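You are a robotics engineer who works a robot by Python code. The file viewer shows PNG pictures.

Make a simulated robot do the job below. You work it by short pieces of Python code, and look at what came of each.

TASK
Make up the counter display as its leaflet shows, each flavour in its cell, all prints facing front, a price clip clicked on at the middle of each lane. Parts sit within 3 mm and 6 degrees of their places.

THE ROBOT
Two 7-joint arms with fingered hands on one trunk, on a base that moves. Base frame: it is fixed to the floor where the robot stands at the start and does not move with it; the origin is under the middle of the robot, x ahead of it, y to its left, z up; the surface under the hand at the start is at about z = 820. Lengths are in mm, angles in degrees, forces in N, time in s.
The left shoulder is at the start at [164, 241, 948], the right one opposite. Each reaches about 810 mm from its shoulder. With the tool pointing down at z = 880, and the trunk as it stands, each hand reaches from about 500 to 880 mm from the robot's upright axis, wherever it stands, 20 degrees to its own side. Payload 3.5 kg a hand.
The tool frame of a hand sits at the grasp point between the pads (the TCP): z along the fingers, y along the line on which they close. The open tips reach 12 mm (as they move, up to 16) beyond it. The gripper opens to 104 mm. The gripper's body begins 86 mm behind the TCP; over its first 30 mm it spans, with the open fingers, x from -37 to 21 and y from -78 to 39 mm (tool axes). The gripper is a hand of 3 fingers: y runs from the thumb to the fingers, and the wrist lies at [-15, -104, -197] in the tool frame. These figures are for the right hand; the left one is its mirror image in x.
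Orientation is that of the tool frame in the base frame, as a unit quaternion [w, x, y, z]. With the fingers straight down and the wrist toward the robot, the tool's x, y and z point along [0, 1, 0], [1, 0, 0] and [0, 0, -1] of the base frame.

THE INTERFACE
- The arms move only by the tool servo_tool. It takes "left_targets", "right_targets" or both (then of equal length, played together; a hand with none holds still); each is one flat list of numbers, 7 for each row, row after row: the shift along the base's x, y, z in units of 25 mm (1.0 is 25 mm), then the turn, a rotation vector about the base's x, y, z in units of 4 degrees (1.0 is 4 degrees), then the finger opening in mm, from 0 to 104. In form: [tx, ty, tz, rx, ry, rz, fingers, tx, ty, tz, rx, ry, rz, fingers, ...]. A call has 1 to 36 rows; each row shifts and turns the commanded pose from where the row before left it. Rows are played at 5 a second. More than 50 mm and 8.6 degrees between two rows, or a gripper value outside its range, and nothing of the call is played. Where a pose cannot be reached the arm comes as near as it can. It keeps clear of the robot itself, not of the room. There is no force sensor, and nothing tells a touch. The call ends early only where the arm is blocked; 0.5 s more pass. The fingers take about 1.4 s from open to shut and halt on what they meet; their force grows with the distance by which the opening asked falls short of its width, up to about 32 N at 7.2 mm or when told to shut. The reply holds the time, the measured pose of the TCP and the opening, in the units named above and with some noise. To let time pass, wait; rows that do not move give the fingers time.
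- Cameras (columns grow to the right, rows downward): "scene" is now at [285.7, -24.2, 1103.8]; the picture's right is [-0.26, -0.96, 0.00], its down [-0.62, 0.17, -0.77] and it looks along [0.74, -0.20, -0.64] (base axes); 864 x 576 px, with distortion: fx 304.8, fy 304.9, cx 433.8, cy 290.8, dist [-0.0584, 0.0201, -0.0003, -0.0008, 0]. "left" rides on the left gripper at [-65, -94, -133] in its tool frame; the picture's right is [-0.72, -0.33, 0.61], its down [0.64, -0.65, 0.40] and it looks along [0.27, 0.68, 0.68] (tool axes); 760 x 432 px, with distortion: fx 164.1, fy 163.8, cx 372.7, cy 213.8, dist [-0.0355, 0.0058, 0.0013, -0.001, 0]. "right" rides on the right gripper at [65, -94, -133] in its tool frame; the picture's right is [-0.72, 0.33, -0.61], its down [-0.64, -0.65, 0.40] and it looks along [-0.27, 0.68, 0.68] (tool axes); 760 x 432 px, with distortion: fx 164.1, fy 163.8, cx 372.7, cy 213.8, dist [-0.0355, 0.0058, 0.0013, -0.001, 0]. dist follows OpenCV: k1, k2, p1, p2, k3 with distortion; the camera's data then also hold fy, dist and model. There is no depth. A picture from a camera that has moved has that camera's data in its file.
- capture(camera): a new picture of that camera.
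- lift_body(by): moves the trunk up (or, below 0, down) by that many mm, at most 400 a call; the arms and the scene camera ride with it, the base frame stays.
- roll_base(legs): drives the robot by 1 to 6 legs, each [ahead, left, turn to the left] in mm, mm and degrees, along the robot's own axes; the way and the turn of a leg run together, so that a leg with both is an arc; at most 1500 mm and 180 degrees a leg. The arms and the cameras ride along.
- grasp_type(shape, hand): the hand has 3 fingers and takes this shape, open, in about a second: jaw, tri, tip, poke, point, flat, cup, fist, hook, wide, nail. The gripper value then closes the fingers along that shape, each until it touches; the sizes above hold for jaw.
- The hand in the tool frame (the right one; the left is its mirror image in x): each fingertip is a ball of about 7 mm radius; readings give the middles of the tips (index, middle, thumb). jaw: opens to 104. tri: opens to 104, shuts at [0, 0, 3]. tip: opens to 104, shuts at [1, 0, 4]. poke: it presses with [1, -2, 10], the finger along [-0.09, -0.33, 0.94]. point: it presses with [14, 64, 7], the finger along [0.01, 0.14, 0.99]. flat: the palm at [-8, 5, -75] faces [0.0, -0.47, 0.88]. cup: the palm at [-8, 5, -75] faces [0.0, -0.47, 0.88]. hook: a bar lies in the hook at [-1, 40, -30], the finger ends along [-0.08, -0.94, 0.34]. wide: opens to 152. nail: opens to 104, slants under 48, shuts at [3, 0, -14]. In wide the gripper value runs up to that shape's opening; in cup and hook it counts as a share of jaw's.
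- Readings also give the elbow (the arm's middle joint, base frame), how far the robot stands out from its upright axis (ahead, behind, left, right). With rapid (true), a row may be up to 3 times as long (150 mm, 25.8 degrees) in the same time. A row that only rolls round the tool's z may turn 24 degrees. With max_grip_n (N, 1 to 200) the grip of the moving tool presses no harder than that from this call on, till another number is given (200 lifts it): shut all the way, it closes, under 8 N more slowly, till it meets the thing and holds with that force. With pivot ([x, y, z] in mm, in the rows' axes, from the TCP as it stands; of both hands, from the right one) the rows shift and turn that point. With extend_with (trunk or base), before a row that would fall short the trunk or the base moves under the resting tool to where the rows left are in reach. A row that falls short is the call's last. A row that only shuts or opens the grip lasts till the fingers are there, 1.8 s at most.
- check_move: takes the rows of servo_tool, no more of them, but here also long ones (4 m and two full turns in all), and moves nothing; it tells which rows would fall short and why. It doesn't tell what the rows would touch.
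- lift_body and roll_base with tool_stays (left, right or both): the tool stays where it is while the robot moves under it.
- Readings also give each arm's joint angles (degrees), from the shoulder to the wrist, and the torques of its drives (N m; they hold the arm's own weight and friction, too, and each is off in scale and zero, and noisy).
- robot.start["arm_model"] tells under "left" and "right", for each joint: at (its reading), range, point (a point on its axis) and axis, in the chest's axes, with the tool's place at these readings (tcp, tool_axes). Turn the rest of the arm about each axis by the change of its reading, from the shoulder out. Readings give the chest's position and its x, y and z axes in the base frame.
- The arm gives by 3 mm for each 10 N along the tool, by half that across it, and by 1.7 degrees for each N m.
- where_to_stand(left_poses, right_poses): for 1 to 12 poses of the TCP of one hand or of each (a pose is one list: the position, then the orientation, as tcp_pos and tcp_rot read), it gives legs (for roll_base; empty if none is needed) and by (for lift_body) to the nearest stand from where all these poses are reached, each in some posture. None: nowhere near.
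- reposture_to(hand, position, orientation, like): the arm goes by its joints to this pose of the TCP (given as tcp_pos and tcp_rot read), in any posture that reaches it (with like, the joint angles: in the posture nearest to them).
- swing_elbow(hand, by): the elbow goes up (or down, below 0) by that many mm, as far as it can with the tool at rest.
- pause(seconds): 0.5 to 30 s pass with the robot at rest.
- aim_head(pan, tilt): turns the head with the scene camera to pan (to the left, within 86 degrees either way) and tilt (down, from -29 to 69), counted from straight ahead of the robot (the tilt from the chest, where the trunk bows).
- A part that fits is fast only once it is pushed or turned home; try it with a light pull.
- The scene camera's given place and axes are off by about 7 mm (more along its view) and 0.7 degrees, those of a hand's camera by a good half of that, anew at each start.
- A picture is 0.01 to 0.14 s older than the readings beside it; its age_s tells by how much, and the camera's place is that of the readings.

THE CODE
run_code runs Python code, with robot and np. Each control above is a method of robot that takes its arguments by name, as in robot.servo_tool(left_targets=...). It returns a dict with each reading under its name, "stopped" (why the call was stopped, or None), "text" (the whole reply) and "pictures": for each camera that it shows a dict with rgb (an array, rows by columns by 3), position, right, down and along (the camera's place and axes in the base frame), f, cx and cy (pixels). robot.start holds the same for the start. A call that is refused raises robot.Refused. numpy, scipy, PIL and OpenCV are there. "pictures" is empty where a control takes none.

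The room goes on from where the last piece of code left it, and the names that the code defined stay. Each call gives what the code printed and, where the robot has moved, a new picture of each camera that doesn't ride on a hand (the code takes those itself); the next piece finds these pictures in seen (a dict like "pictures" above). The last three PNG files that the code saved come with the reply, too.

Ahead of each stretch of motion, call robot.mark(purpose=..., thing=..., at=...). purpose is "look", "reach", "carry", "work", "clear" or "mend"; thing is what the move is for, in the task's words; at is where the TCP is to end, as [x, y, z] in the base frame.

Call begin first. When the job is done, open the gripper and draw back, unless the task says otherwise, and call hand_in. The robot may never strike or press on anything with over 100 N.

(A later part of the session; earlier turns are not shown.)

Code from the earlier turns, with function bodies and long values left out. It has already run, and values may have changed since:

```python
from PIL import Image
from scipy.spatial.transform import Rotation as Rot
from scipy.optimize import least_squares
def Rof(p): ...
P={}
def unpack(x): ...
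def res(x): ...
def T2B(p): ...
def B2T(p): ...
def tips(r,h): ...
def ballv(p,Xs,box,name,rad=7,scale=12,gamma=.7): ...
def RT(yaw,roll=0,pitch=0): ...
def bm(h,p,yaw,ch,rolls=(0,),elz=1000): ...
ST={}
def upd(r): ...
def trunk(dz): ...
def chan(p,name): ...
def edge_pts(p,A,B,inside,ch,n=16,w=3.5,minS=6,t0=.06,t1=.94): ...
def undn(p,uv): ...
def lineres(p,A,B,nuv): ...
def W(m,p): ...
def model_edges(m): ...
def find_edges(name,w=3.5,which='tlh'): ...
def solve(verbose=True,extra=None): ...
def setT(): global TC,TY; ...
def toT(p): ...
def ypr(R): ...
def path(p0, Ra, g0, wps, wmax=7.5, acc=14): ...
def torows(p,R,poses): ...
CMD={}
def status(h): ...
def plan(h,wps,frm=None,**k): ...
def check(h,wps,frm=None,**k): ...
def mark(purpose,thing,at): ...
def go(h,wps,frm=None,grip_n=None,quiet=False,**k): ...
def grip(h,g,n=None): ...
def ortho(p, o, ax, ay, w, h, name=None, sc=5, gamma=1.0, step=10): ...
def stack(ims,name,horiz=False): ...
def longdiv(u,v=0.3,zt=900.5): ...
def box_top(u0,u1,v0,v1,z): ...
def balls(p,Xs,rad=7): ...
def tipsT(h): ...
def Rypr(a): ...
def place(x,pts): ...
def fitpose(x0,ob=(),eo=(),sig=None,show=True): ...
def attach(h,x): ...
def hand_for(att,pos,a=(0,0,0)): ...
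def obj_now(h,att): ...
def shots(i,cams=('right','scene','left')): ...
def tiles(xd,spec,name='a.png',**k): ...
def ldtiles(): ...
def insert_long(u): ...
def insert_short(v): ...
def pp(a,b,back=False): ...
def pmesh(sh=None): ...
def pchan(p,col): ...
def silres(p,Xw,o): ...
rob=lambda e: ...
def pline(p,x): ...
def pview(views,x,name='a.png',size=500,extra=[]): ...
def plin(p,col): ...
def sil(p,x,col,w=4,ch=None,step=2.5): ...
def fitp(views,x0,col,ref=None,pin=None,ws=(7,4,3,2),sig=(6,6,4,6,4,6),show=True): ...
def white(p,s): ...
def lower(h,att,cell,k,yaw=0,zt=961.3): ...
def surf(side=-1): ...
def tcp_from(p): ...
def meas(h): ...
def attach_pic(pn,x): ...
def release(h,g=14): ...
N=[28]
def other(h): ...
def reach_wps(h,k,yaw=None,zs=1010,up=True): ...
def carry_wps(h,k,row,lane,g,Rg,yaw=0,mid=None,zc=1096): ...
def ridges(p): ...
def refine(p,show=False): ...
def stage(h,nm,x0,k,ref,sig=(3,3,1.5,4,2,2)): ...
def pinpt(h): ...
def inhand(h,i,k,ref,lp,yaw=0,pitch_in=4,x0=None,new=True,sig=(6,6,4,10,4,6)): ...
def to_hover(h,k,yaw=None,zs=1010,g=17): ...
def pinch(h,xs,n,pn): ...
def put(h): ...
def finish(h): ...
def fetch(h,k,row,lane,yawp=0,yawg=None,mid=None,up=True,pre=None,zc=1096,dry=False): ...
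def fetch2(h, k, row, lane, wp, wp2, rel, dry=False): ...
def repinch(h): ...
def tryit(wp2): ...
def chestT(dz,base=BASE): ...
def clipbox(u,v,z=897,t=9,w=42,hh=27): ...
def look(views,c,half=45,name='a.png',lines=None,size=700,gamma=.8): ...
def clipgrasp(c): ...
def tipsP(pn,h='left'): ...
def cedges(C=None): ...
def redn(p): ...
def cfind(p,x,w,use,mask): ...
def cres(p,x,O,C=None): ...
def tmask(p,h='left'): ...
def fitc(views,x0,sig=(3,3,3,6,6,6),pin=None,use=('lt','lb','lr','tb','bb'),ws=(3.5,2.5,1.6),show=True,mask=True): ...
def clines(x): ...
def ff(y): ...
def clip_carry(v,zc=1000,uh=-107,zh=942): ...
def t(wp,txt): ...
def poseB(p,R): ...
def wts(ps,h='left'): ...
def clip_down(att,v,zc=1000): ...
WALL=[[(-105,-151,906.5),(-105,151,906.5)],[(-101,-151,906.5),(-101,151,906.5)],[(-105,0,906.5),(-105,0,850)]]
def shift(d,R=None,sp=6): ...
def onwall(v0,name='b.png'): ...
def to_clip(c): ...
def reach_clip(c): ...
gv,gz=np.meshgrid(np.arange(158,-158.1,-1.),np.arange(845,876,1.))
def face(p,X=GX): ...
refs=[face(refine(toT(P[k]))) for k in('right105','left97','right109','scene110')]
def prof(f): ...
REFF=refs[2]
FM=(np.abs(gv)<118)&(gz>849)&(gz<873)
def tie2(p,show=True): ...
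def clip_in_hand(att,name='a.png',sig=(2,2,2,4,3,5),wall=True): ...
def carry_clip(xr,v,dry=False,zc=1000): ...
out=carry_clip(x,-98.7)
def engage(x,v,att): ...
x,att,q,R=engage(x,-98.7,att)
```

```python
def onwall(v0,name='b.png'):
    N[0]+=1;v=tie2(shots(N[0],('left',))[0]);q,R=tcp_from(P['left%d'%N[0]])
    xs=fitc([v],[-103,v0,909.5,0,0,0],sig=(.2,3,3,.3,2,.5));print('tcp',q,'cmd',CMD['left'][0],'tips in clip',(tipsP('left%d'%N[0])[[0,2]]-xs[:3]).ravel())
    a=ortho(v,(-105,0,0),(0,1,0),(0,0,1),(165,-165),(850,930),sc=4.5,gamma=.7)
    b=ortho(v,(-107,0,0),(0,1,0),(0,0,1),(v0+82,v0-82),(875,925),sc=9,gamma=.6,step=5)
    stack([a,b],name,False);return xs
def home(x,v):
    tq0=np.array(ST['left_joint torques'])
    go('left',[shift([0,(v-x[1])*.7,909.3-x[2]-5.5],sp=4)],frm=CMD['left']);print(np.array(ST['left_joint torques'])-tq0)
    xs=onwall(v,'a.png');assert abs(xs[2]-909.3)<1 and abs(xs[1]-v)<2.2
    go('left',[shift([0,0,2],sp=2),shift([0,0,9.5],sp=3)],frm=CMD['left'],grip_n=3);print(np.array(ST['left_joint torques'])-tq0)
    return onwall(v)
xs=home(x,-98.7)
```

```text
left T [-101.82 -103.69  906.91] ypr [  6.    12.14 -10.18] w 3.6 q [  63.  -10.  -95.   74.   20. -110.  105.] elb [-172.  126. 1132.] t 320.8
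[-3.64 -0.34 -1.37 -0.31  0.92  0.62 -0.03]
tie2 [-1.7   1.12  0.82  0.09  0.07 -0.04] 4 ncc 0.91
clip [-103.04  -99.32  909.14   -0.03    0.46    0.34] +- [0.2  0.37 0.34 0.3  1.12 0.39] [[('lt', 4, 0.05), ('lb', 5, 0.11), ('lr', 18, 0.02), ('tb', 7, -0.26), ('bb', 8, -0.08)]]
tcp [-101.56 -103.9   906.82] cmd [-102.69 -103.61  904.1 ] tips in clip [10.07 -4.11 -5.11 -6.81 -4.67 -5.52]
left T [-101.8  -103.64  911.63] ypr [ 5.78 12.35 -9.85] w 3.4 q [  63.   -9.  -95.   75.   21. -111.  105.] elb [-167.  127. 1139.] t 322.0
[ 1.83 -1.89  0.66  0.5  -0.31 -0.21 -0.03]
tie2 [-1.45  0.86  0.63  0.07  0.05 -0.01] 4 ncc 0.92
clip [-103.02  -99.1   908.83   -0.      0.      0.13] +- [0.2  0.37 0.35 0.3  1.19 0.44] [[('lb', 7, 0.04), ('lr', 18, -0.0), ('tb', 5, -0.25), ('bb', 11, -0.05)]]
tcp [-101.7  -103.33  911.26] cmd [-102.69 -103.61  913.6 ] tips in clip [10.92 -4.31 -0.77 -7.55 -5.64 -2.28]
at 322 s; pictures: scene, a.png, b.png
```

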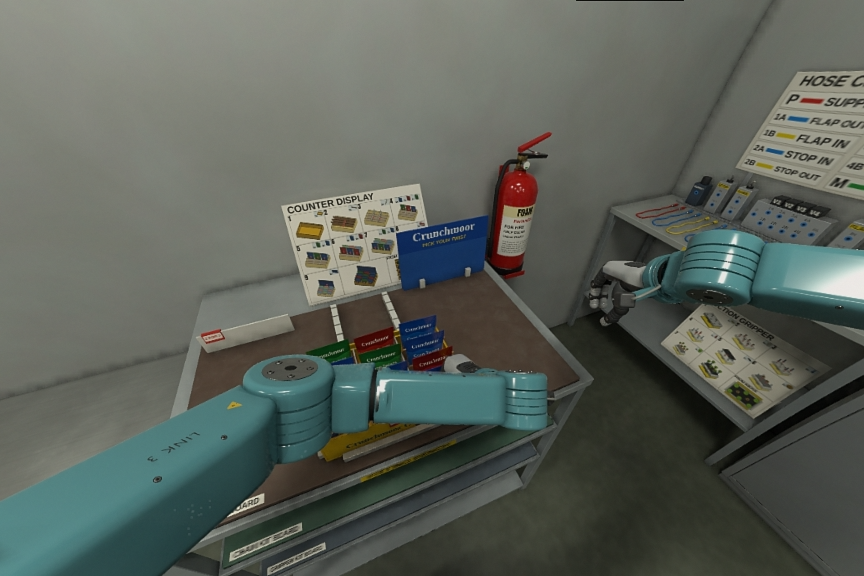

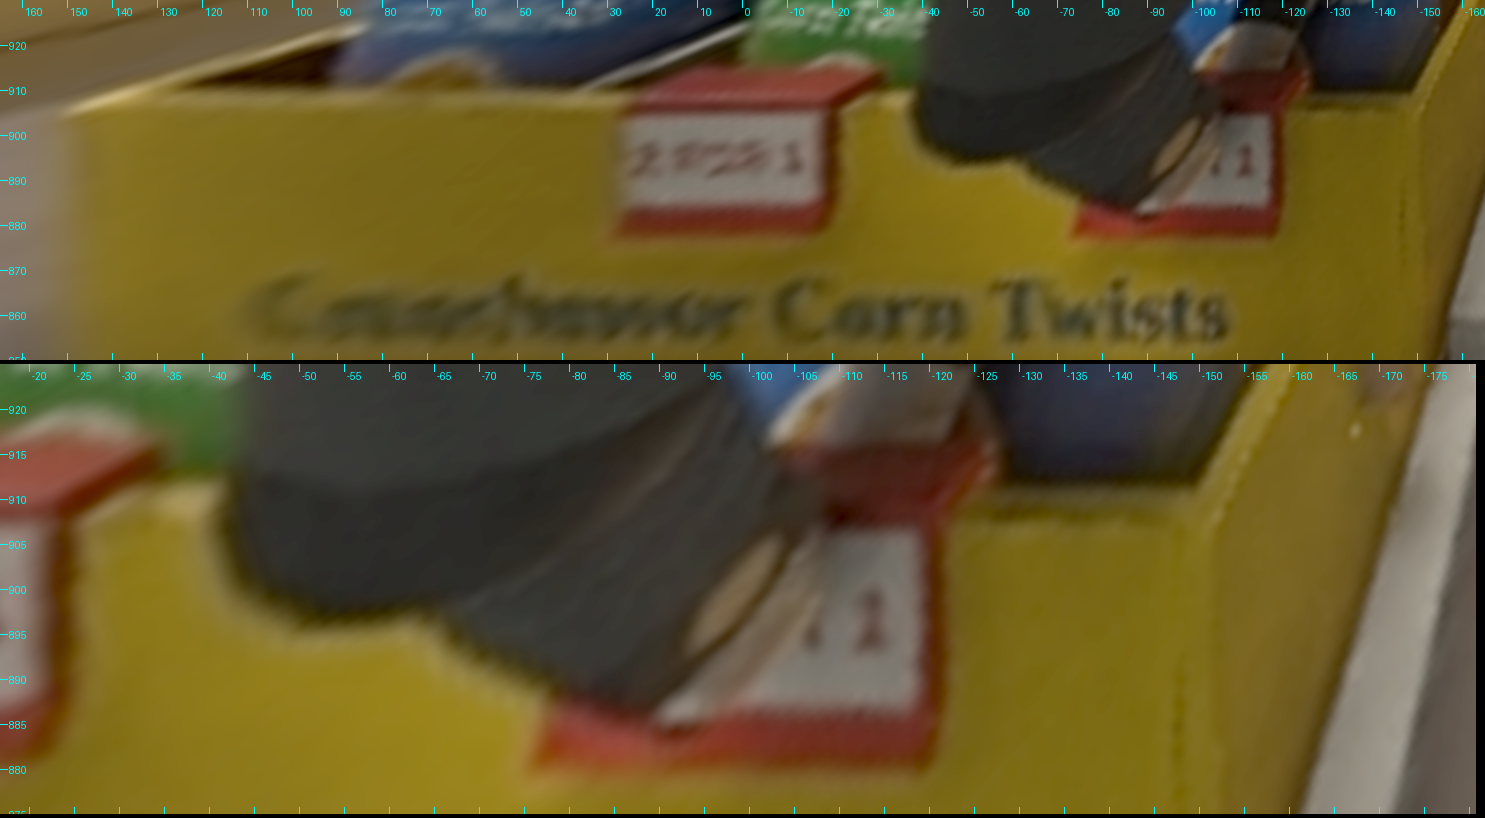

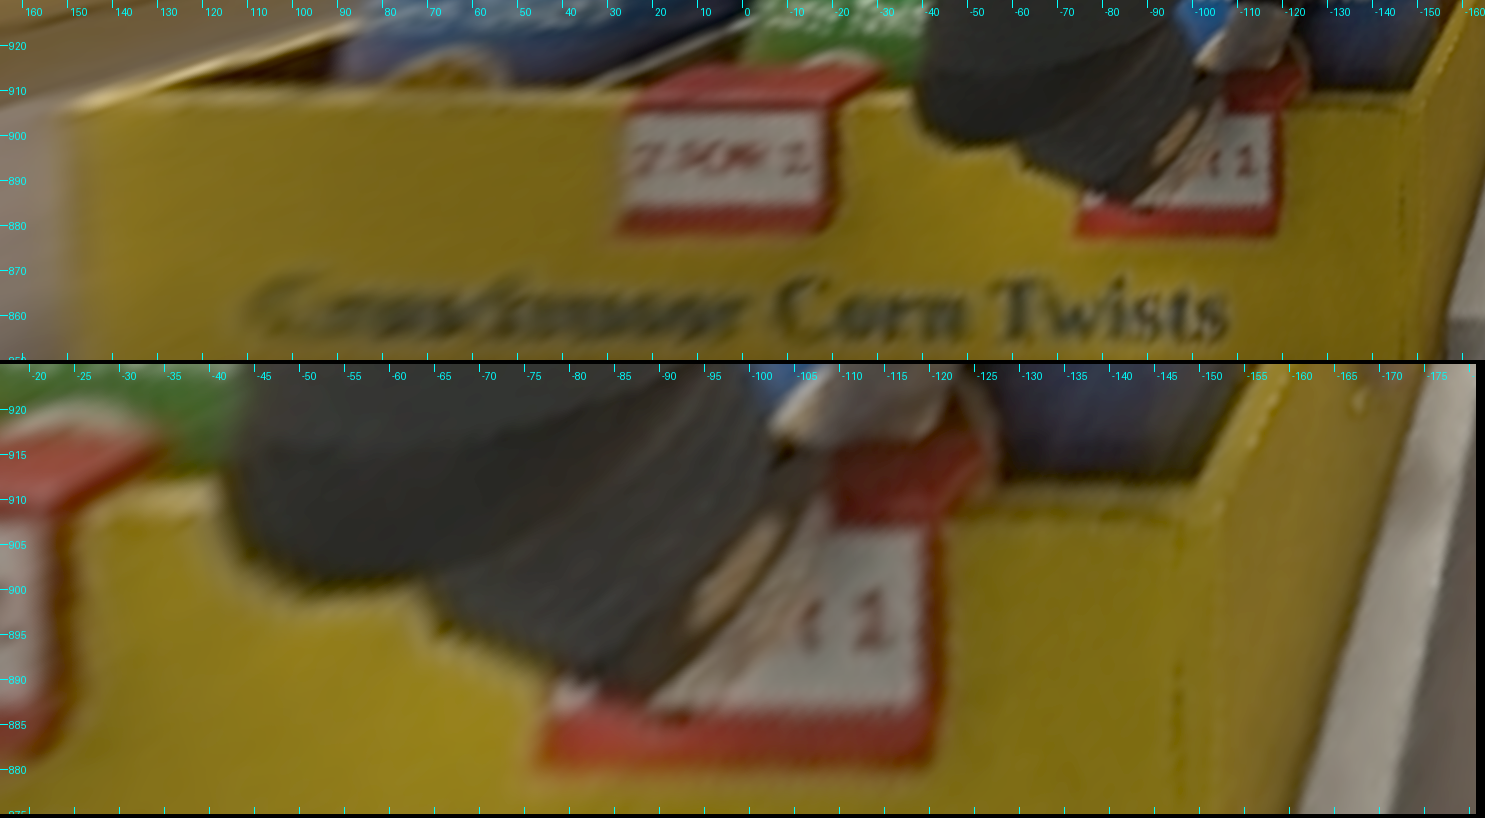

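```python
c3=np.array([277.3,372.3,897.]);assert check('left',to_clip(c3),frm=CMD['left'])
x=reach_clip(c3)
s=refine(toT(P['scene%d'%N[0]]))
for v0 in (0,-98.7): fitc([s],[-103,v0,909.5,0,0,0],sig=(.2,3,3,.3,1,.5),use=('lt','lb','lr','ll'),ws=(2.5,2,1.5))
```

```text
23 rows: every row is in reach
clear pic 127 0.2
left T [277.77 371.42 895.27] ypr [  5.8   10.89 -10.86] w 21.7 q [  80.   44. -120.   45.   48.  -27.   72.] elb [ -95.  386. 1217.] t 327.9
clip [277.73 372.76 896.67  -0.    -0.    -0.09] +- [0.69 0.55 0.7  0.29 0.29 0.28] [[('lt', 5, -0.05), ('lb', 6, -0.01), ('lr', 18, -0.02), ('tb', 13, 0.0), ('bb', 9, 0.08)]]
clip-tcp [-0.16  1.26  2.03] tips [[ 17.67   0.29  -2.38]
 [-17.42  -2.46  -7.84]]
clip [-103.01   -0.24  909.2     0.01   -0.      0.11] +- [0.2  0.32 0.66 0.29 0.9  0.48] [[('lt', 18, 0.1), ('lb', 18, 0.11), ('lr', 18, 0.15), ('ll', 18, 0.1)]]
clip [-103.    -98.95  909.22    0.     -0.04    0.12] +- [0.2  0.43 0.68 0.29 0.93 0.48] [[('lt', 18, 0.1), ('lb', 18, 0.09), ('ll', 18, -0.0)]]
at 328 s; pictures: scene, c.png, a.png, b.png
```

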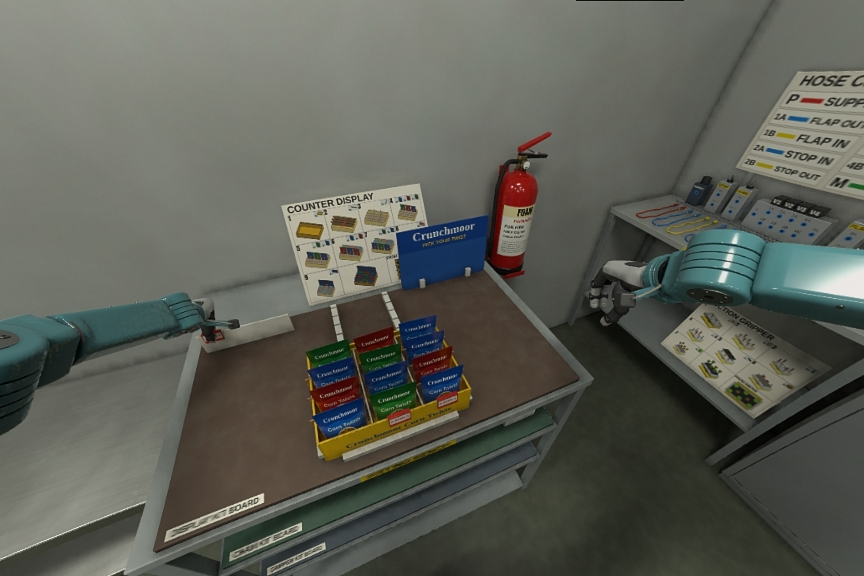

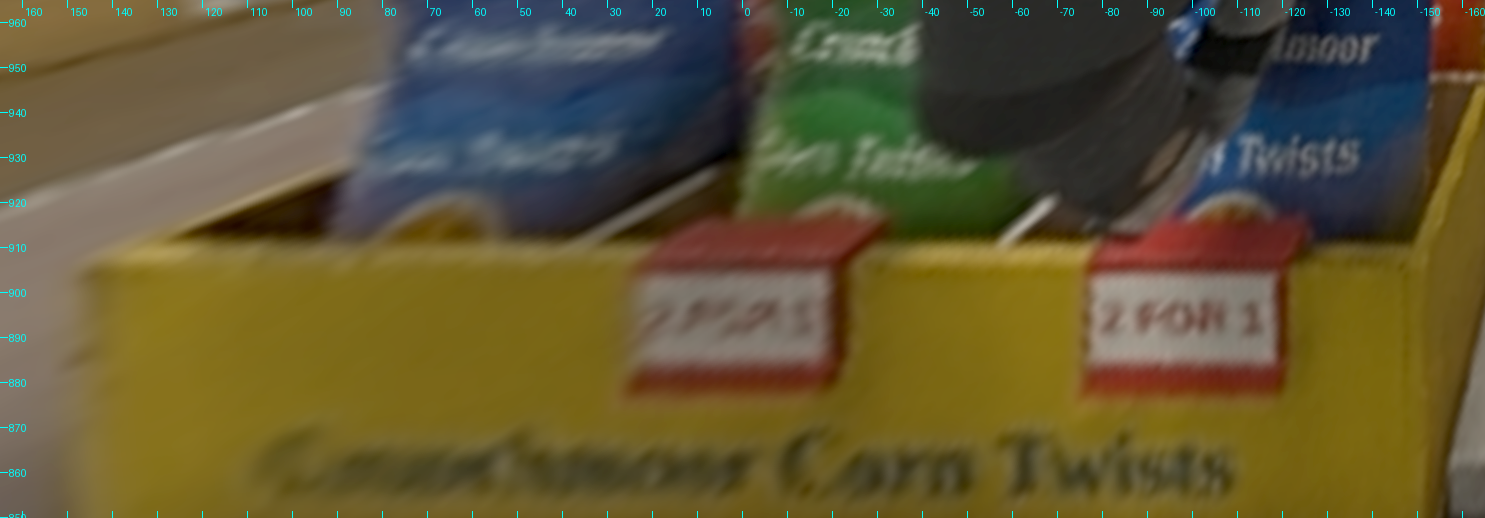

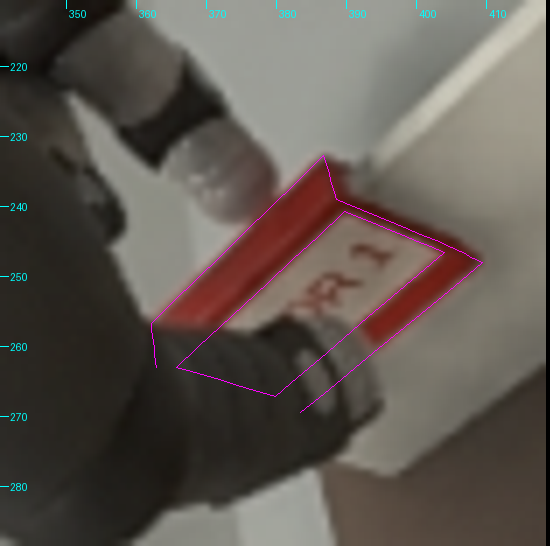

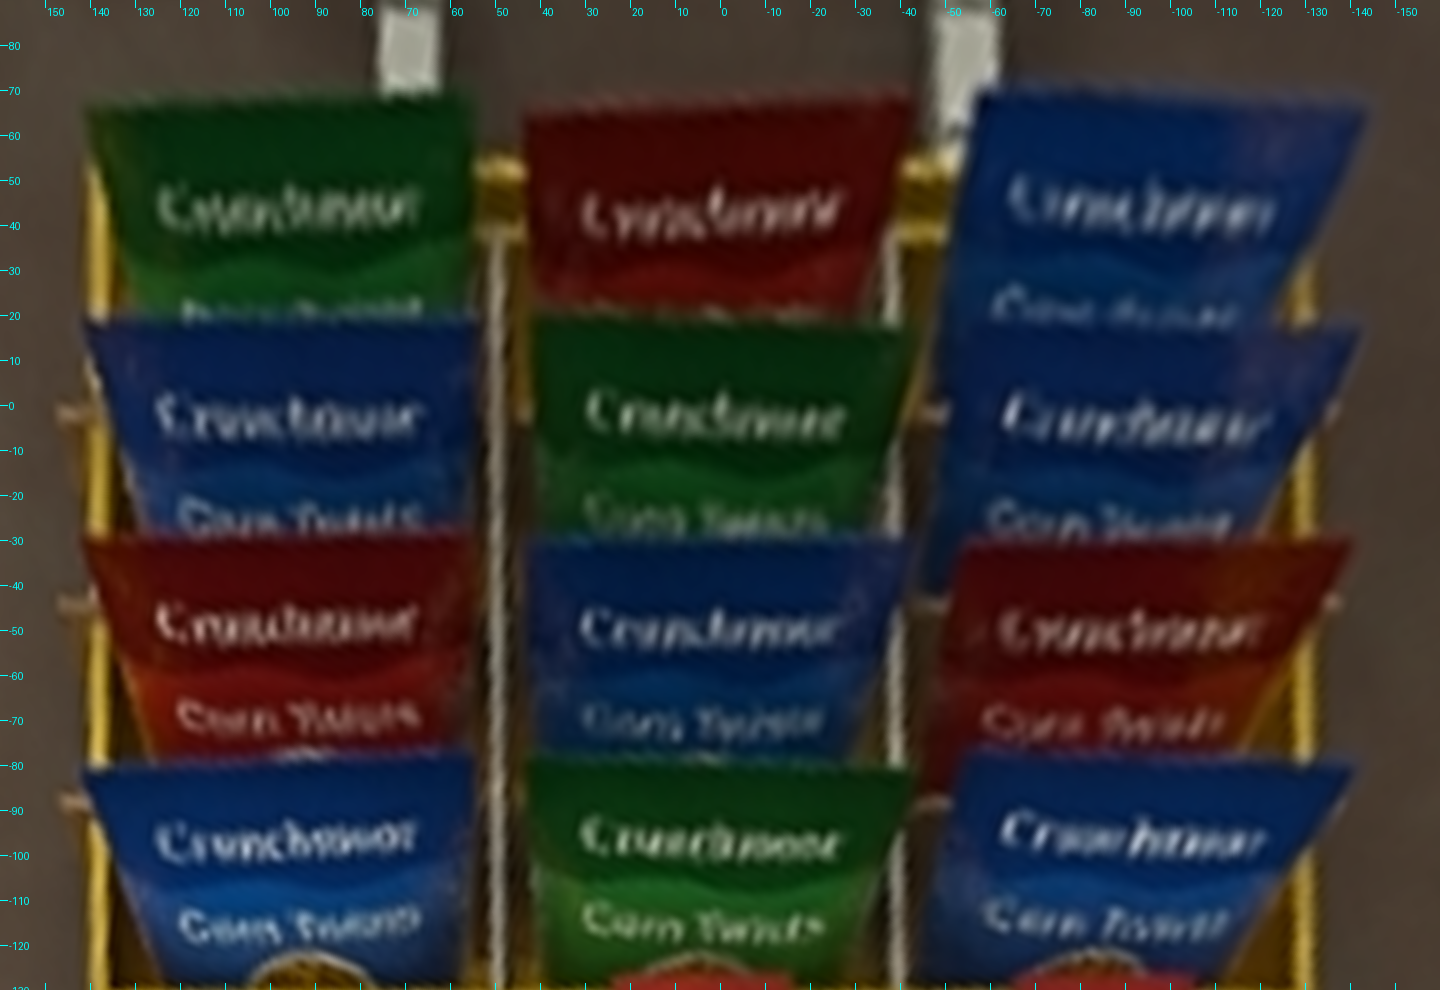

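```python
out=carry_clip(x,98.1)
if out: x,att,q,R=out
```

```text
hand [-106.84   96.84  941.45] [ 5.66 11.89 -9.94]
21 rows: every row is in reach
left T [278.5  370.81 894.27] ypr [  5.78  10.97 -10.83] w 4.1 q [  80.   44. -120.   44.   48.  -27.   71.] elb [ -90.  386. 1216.] t 329.7
  tips [[-0.9, 9.0, 3.9], [8.8, -2.7, -52.9], [-0.6, -9.4, 2.2]]
left T [-104.59   97.63  939.83] ypr [ 5.66 11.91 -9.94] w 1.8 q [  91.   17. -126.  126.   45. -107.  141.] elb [ -75.  240. 1255.] t 333.9
tie2 [-0.81  0.05  0.15  0.01  0.04 -0.02] 1 ncc 0.94
clip [-106.1    99.2   938.79    1.73   -1.1    -2.93] +- [0.5  0.63 0.63 2.04 1.86 0.68] [[('lt', 5, -0.03), ('lb', 7, 0.01), ('lr', 18, 0.0), ('bb', 10, 0.05)]]
tips in clip [ 8.82 -0.65 -2.84 -8.87 -1.63 -4.64]
at 334 s; pictures: scene, a.png
```

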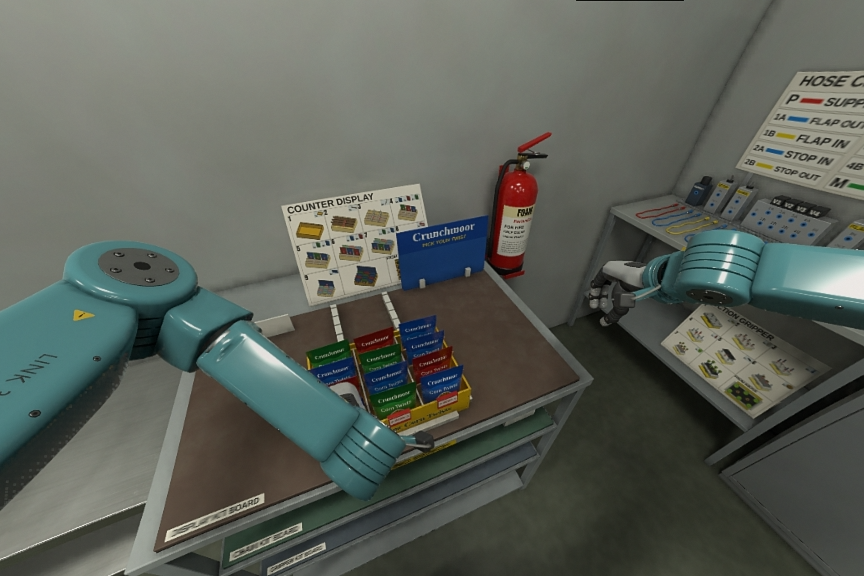

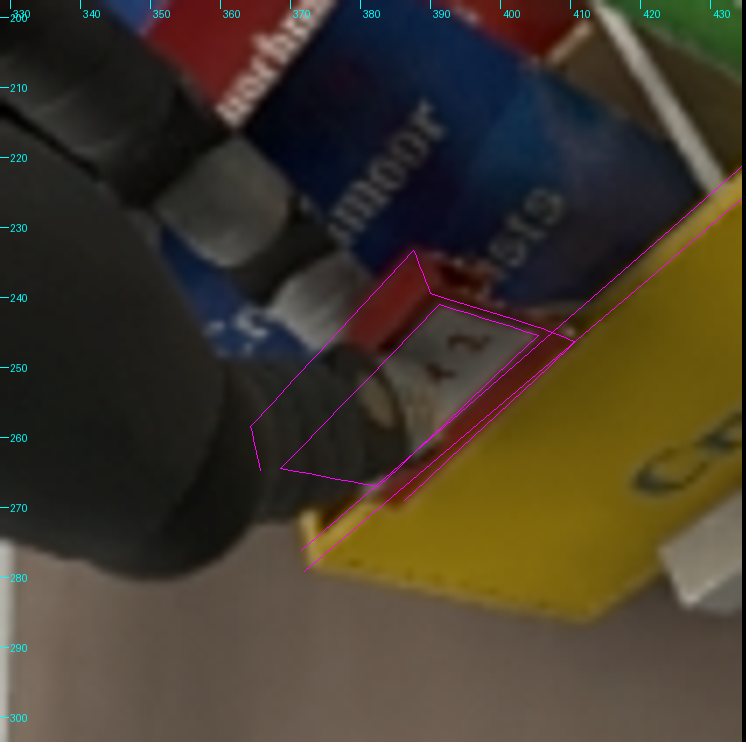

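```python
e=np.array([-103,98.1,925.5])-x[:3];Rn=Rypr([-1.2,.5,2.2])@CMD['left'][1];print(e,ypr(Rn))
mark('work','price clip',CMD['left'][0]+e-[0,0,20])
go('left',[shift(e*[.2,1,.45],Rn),shift(e*[1,1,.7],Rn),shift(e,Rn)],frm=CMD['left'])
x,att,q,R=clip_in_hand(att)
```

```text
[  3.1   -1.1  -13.29] [ 4.   12.6  -7.74]
left T [-103.55   94.47  928.27] ypr [ 4.21 12.55 -7.63] w 3.6 q [  90.   17. -126.  124.   44. -104.  138.] elb [ -75.  243. 1250.] t 334.8
tie2 [ 1.17  1.35  0.83  0.07 -0.02 -0.02] 1 ncc 0.94
clip [-103.55   97.42  927.89    1.94   -1.33   -0.22] +- [0.48 0.49 0.51 1.83 1.81 0.66] [[('lt', 5, 0.06), ('lb', 7, 0.03), ('lr', 18, -0.01), ('tb', 4, 0.14), ('bb', 11, 0.08)]]
tips in clip [ 8.74 -1.33 -2.62 -8.8  -2.67 -3.31]
at 335 s; pictures: scene, a.png
```

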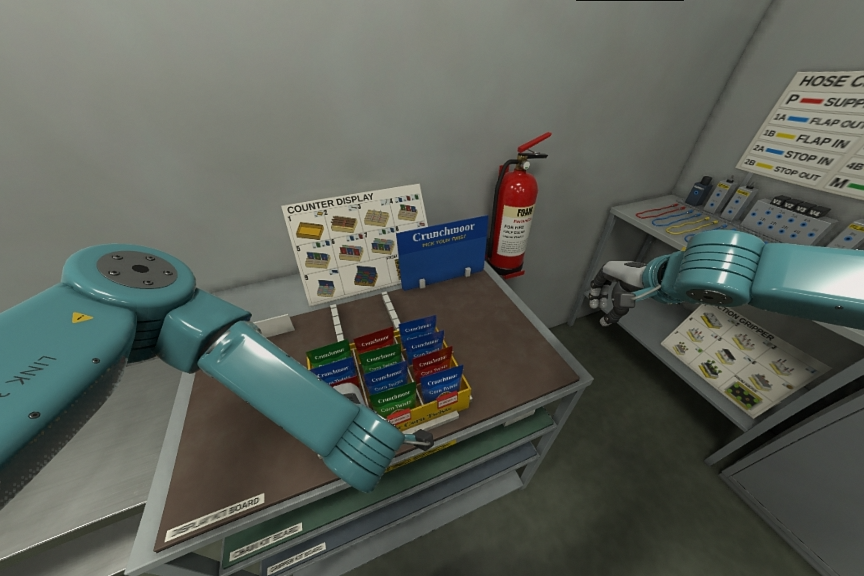

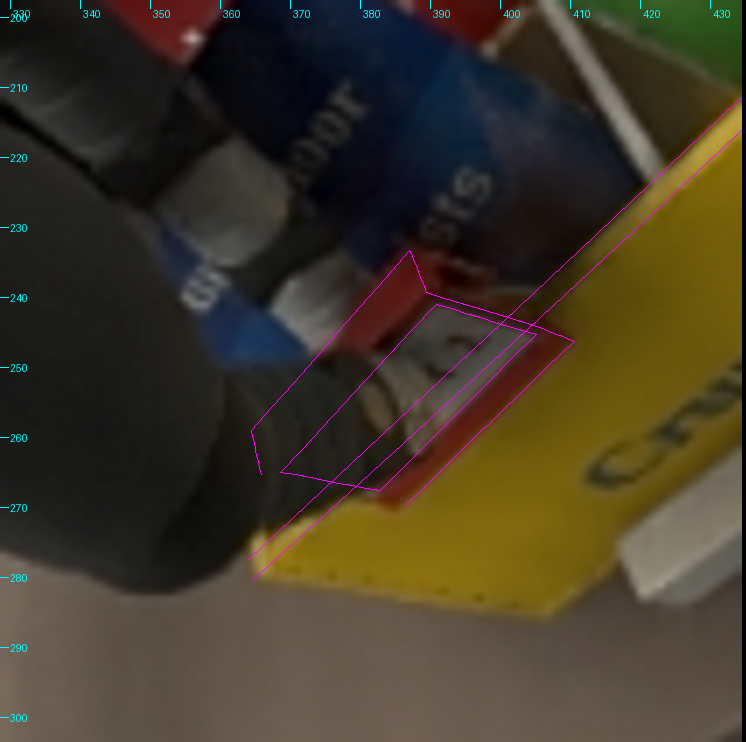

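```python
def home(x,v,du=0):
    tq0=np.array(ST['left_joint torques']);dv=(v-x[1])*.7
    go('left',[shift([du,dv,-4],sp=4),shift([du,dv,909.3-x[2]-5.5],sp=4)],frm=CMD['left']);print(np.array(ST['left_joint torques'])-tq0)
    xs=onwall(v,'a.png');assert abs(xs[2]-909.3)<1 and abs(xs[1]-v)<2.2
    go('left',[shift([0,0,2],sp=2),shift([0,0,9.5],sp=3)],frm=CMD['left'],grip_n=3);print(np.array(ST['left_joint torques'])-tq0)
    return onwall(v)
xs=home(x,98.1,.5)
```

```text
left T [-101.67   93.62  907.21] ypr [ 4.41 12.45 -7.92] w 3.8 q [  88.   16. -129.  121.   42. -102.  139.] elb [ -76.  236. 1240.] t 336.5
[-2.42 -0.11 -1.18 -0.65  0.18  1.01  0.07]
tie2 [-0.59  1.34  0.58  0.05  0.03  0.02] 2 ncc 0.94
clip [-103.03   97.39  909.65   -0.01   -0.19    0.23] +- [0.2  0.35 0.32 0.3  1.06 0.39] [[('lt', 5, 0.08), ('lb', 6, 0.19), ('lr', 18, 0.01), ('tb', 6, -0.24), ('bb', 9, 0.03)]]
tcp [-101.32   94.23  906.82] cmd [-103.24   96.21  904.07] tips in clip [ 9.85 -2.4  -5.77 -6.76 -3.12 -5.96]
left T [-101.19   95.4   912.09] ypr [ 4.17 12.43 -7.66] w 3.8 q [  89.   17. -128.  122.   42. -102.  139.] elb [ -76.  243. 1243.] t 337.6
[ 1.61  0.67  0.57  0.65  0.14 -0.57 -0.06]
tie2 [-0.84  1.05 -0.69  0.07  0.05 -0.02] 1 ncc 0.94
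clip [-102.99   97.33  909.52    0.02   -0.32   -0.02] +- [0.2  0.4  0.46 0.3  1.29 0.48] [[('lb', 8, 0.1), ('lr', 18, 0.01), ('bb', 11, 0.01)]]
tcp [-100.61   95.43  911.67] cmd [-103.24   96.21  913.57] tips in clip [12.17 -1.4  -1.11 -8.47 -1.18 -2.4 ]
at 338 s; pictures: scene, a.png, b.png
```

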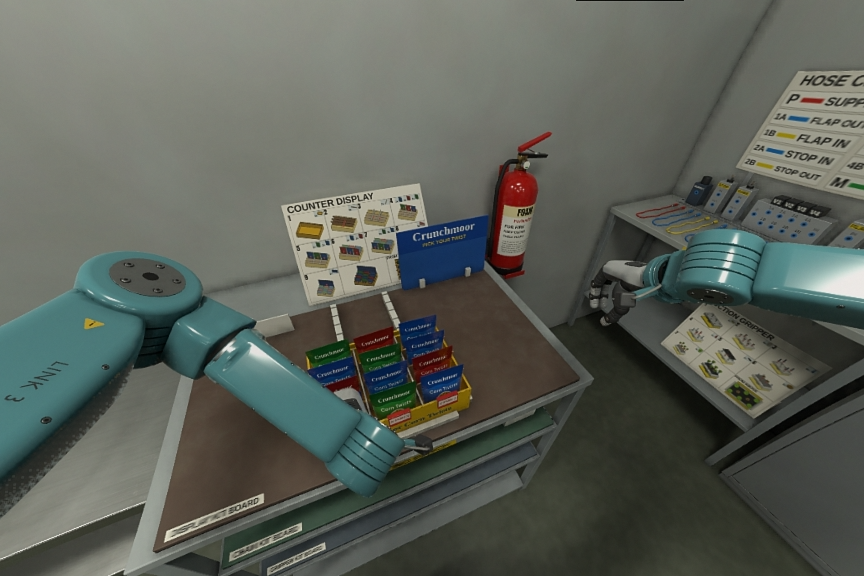

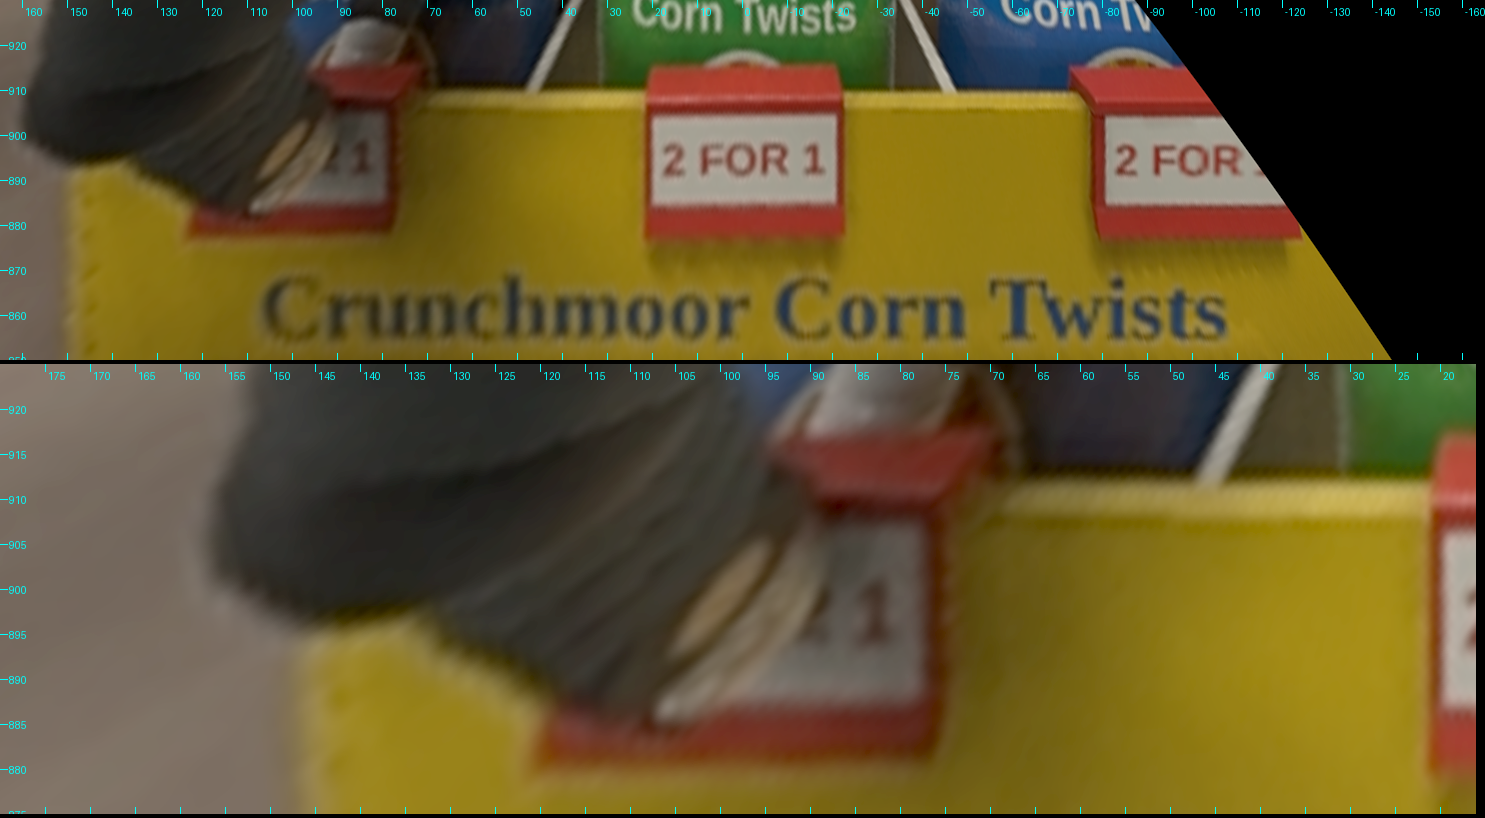

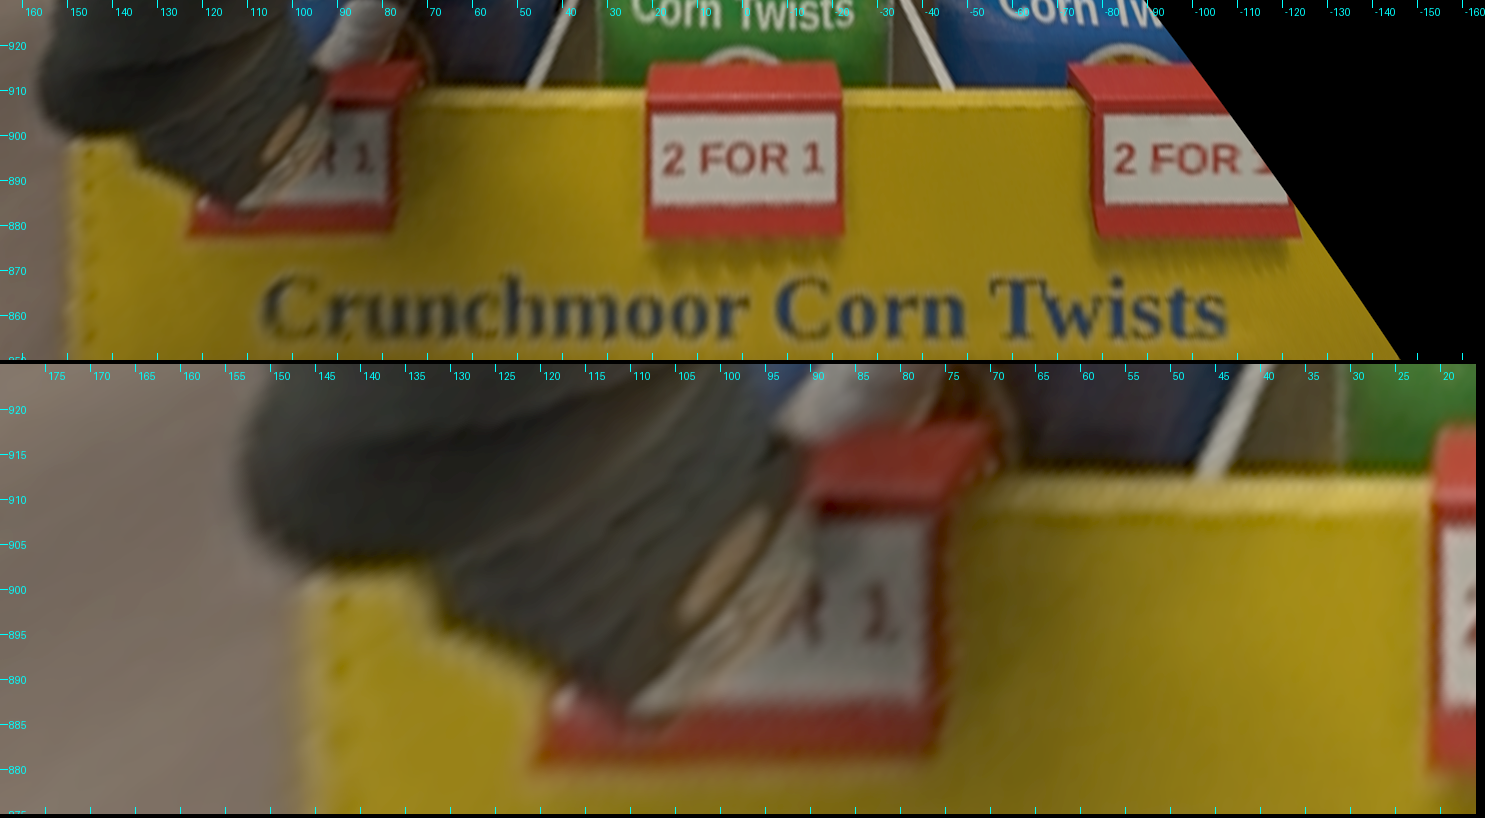

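```python
ks=['right110','scene110','right20','right22','right8']
ims=[]
for k in ks[:4]:
    v=toT(P[k]);print(k,v['position'].round());ims.append(ortho(v,(330,0,0),(0,1,0),(0,0,1),(-115,-445),(815,1050),sc=2.3,gamma=.7,step=20))
stack(ims[:2],'a.png',True);a=Image.open('a.png').copy();stack(ims[2:],'a.png',True);stack([a,Image.open('a.png').copy()],'a.png',False)
ims=[]
for k,z in (('left2',906.5),('left2',897),('right13',906.5),('right13',897),('right3',906.5)):
    v=toT(P[k]);print(k,v['position'].round());ims.append(ortho(v,(0,0,z),(0,1,0),(1,0,0),(165,-165),(72,115),sc=4.5,gamma=.7))
stack(ims,'b.png',False)
```

```text
right110 [ -25. -221. 1198.]
scene110 [-304.    9. 1448.]
right20 [ 142. -274. 1095.]
right22 [ 152. -167. 1149.]
left2 [  20.   55. 1459.]
left2 [  20.   55. 1459.]
right13 [ -48.  -53. 1112.]
right13 [ -48.  -53. 1112.]
right3 [ 135.   85. 1058.]
at 338 s; pictures: a.png, b.png
```

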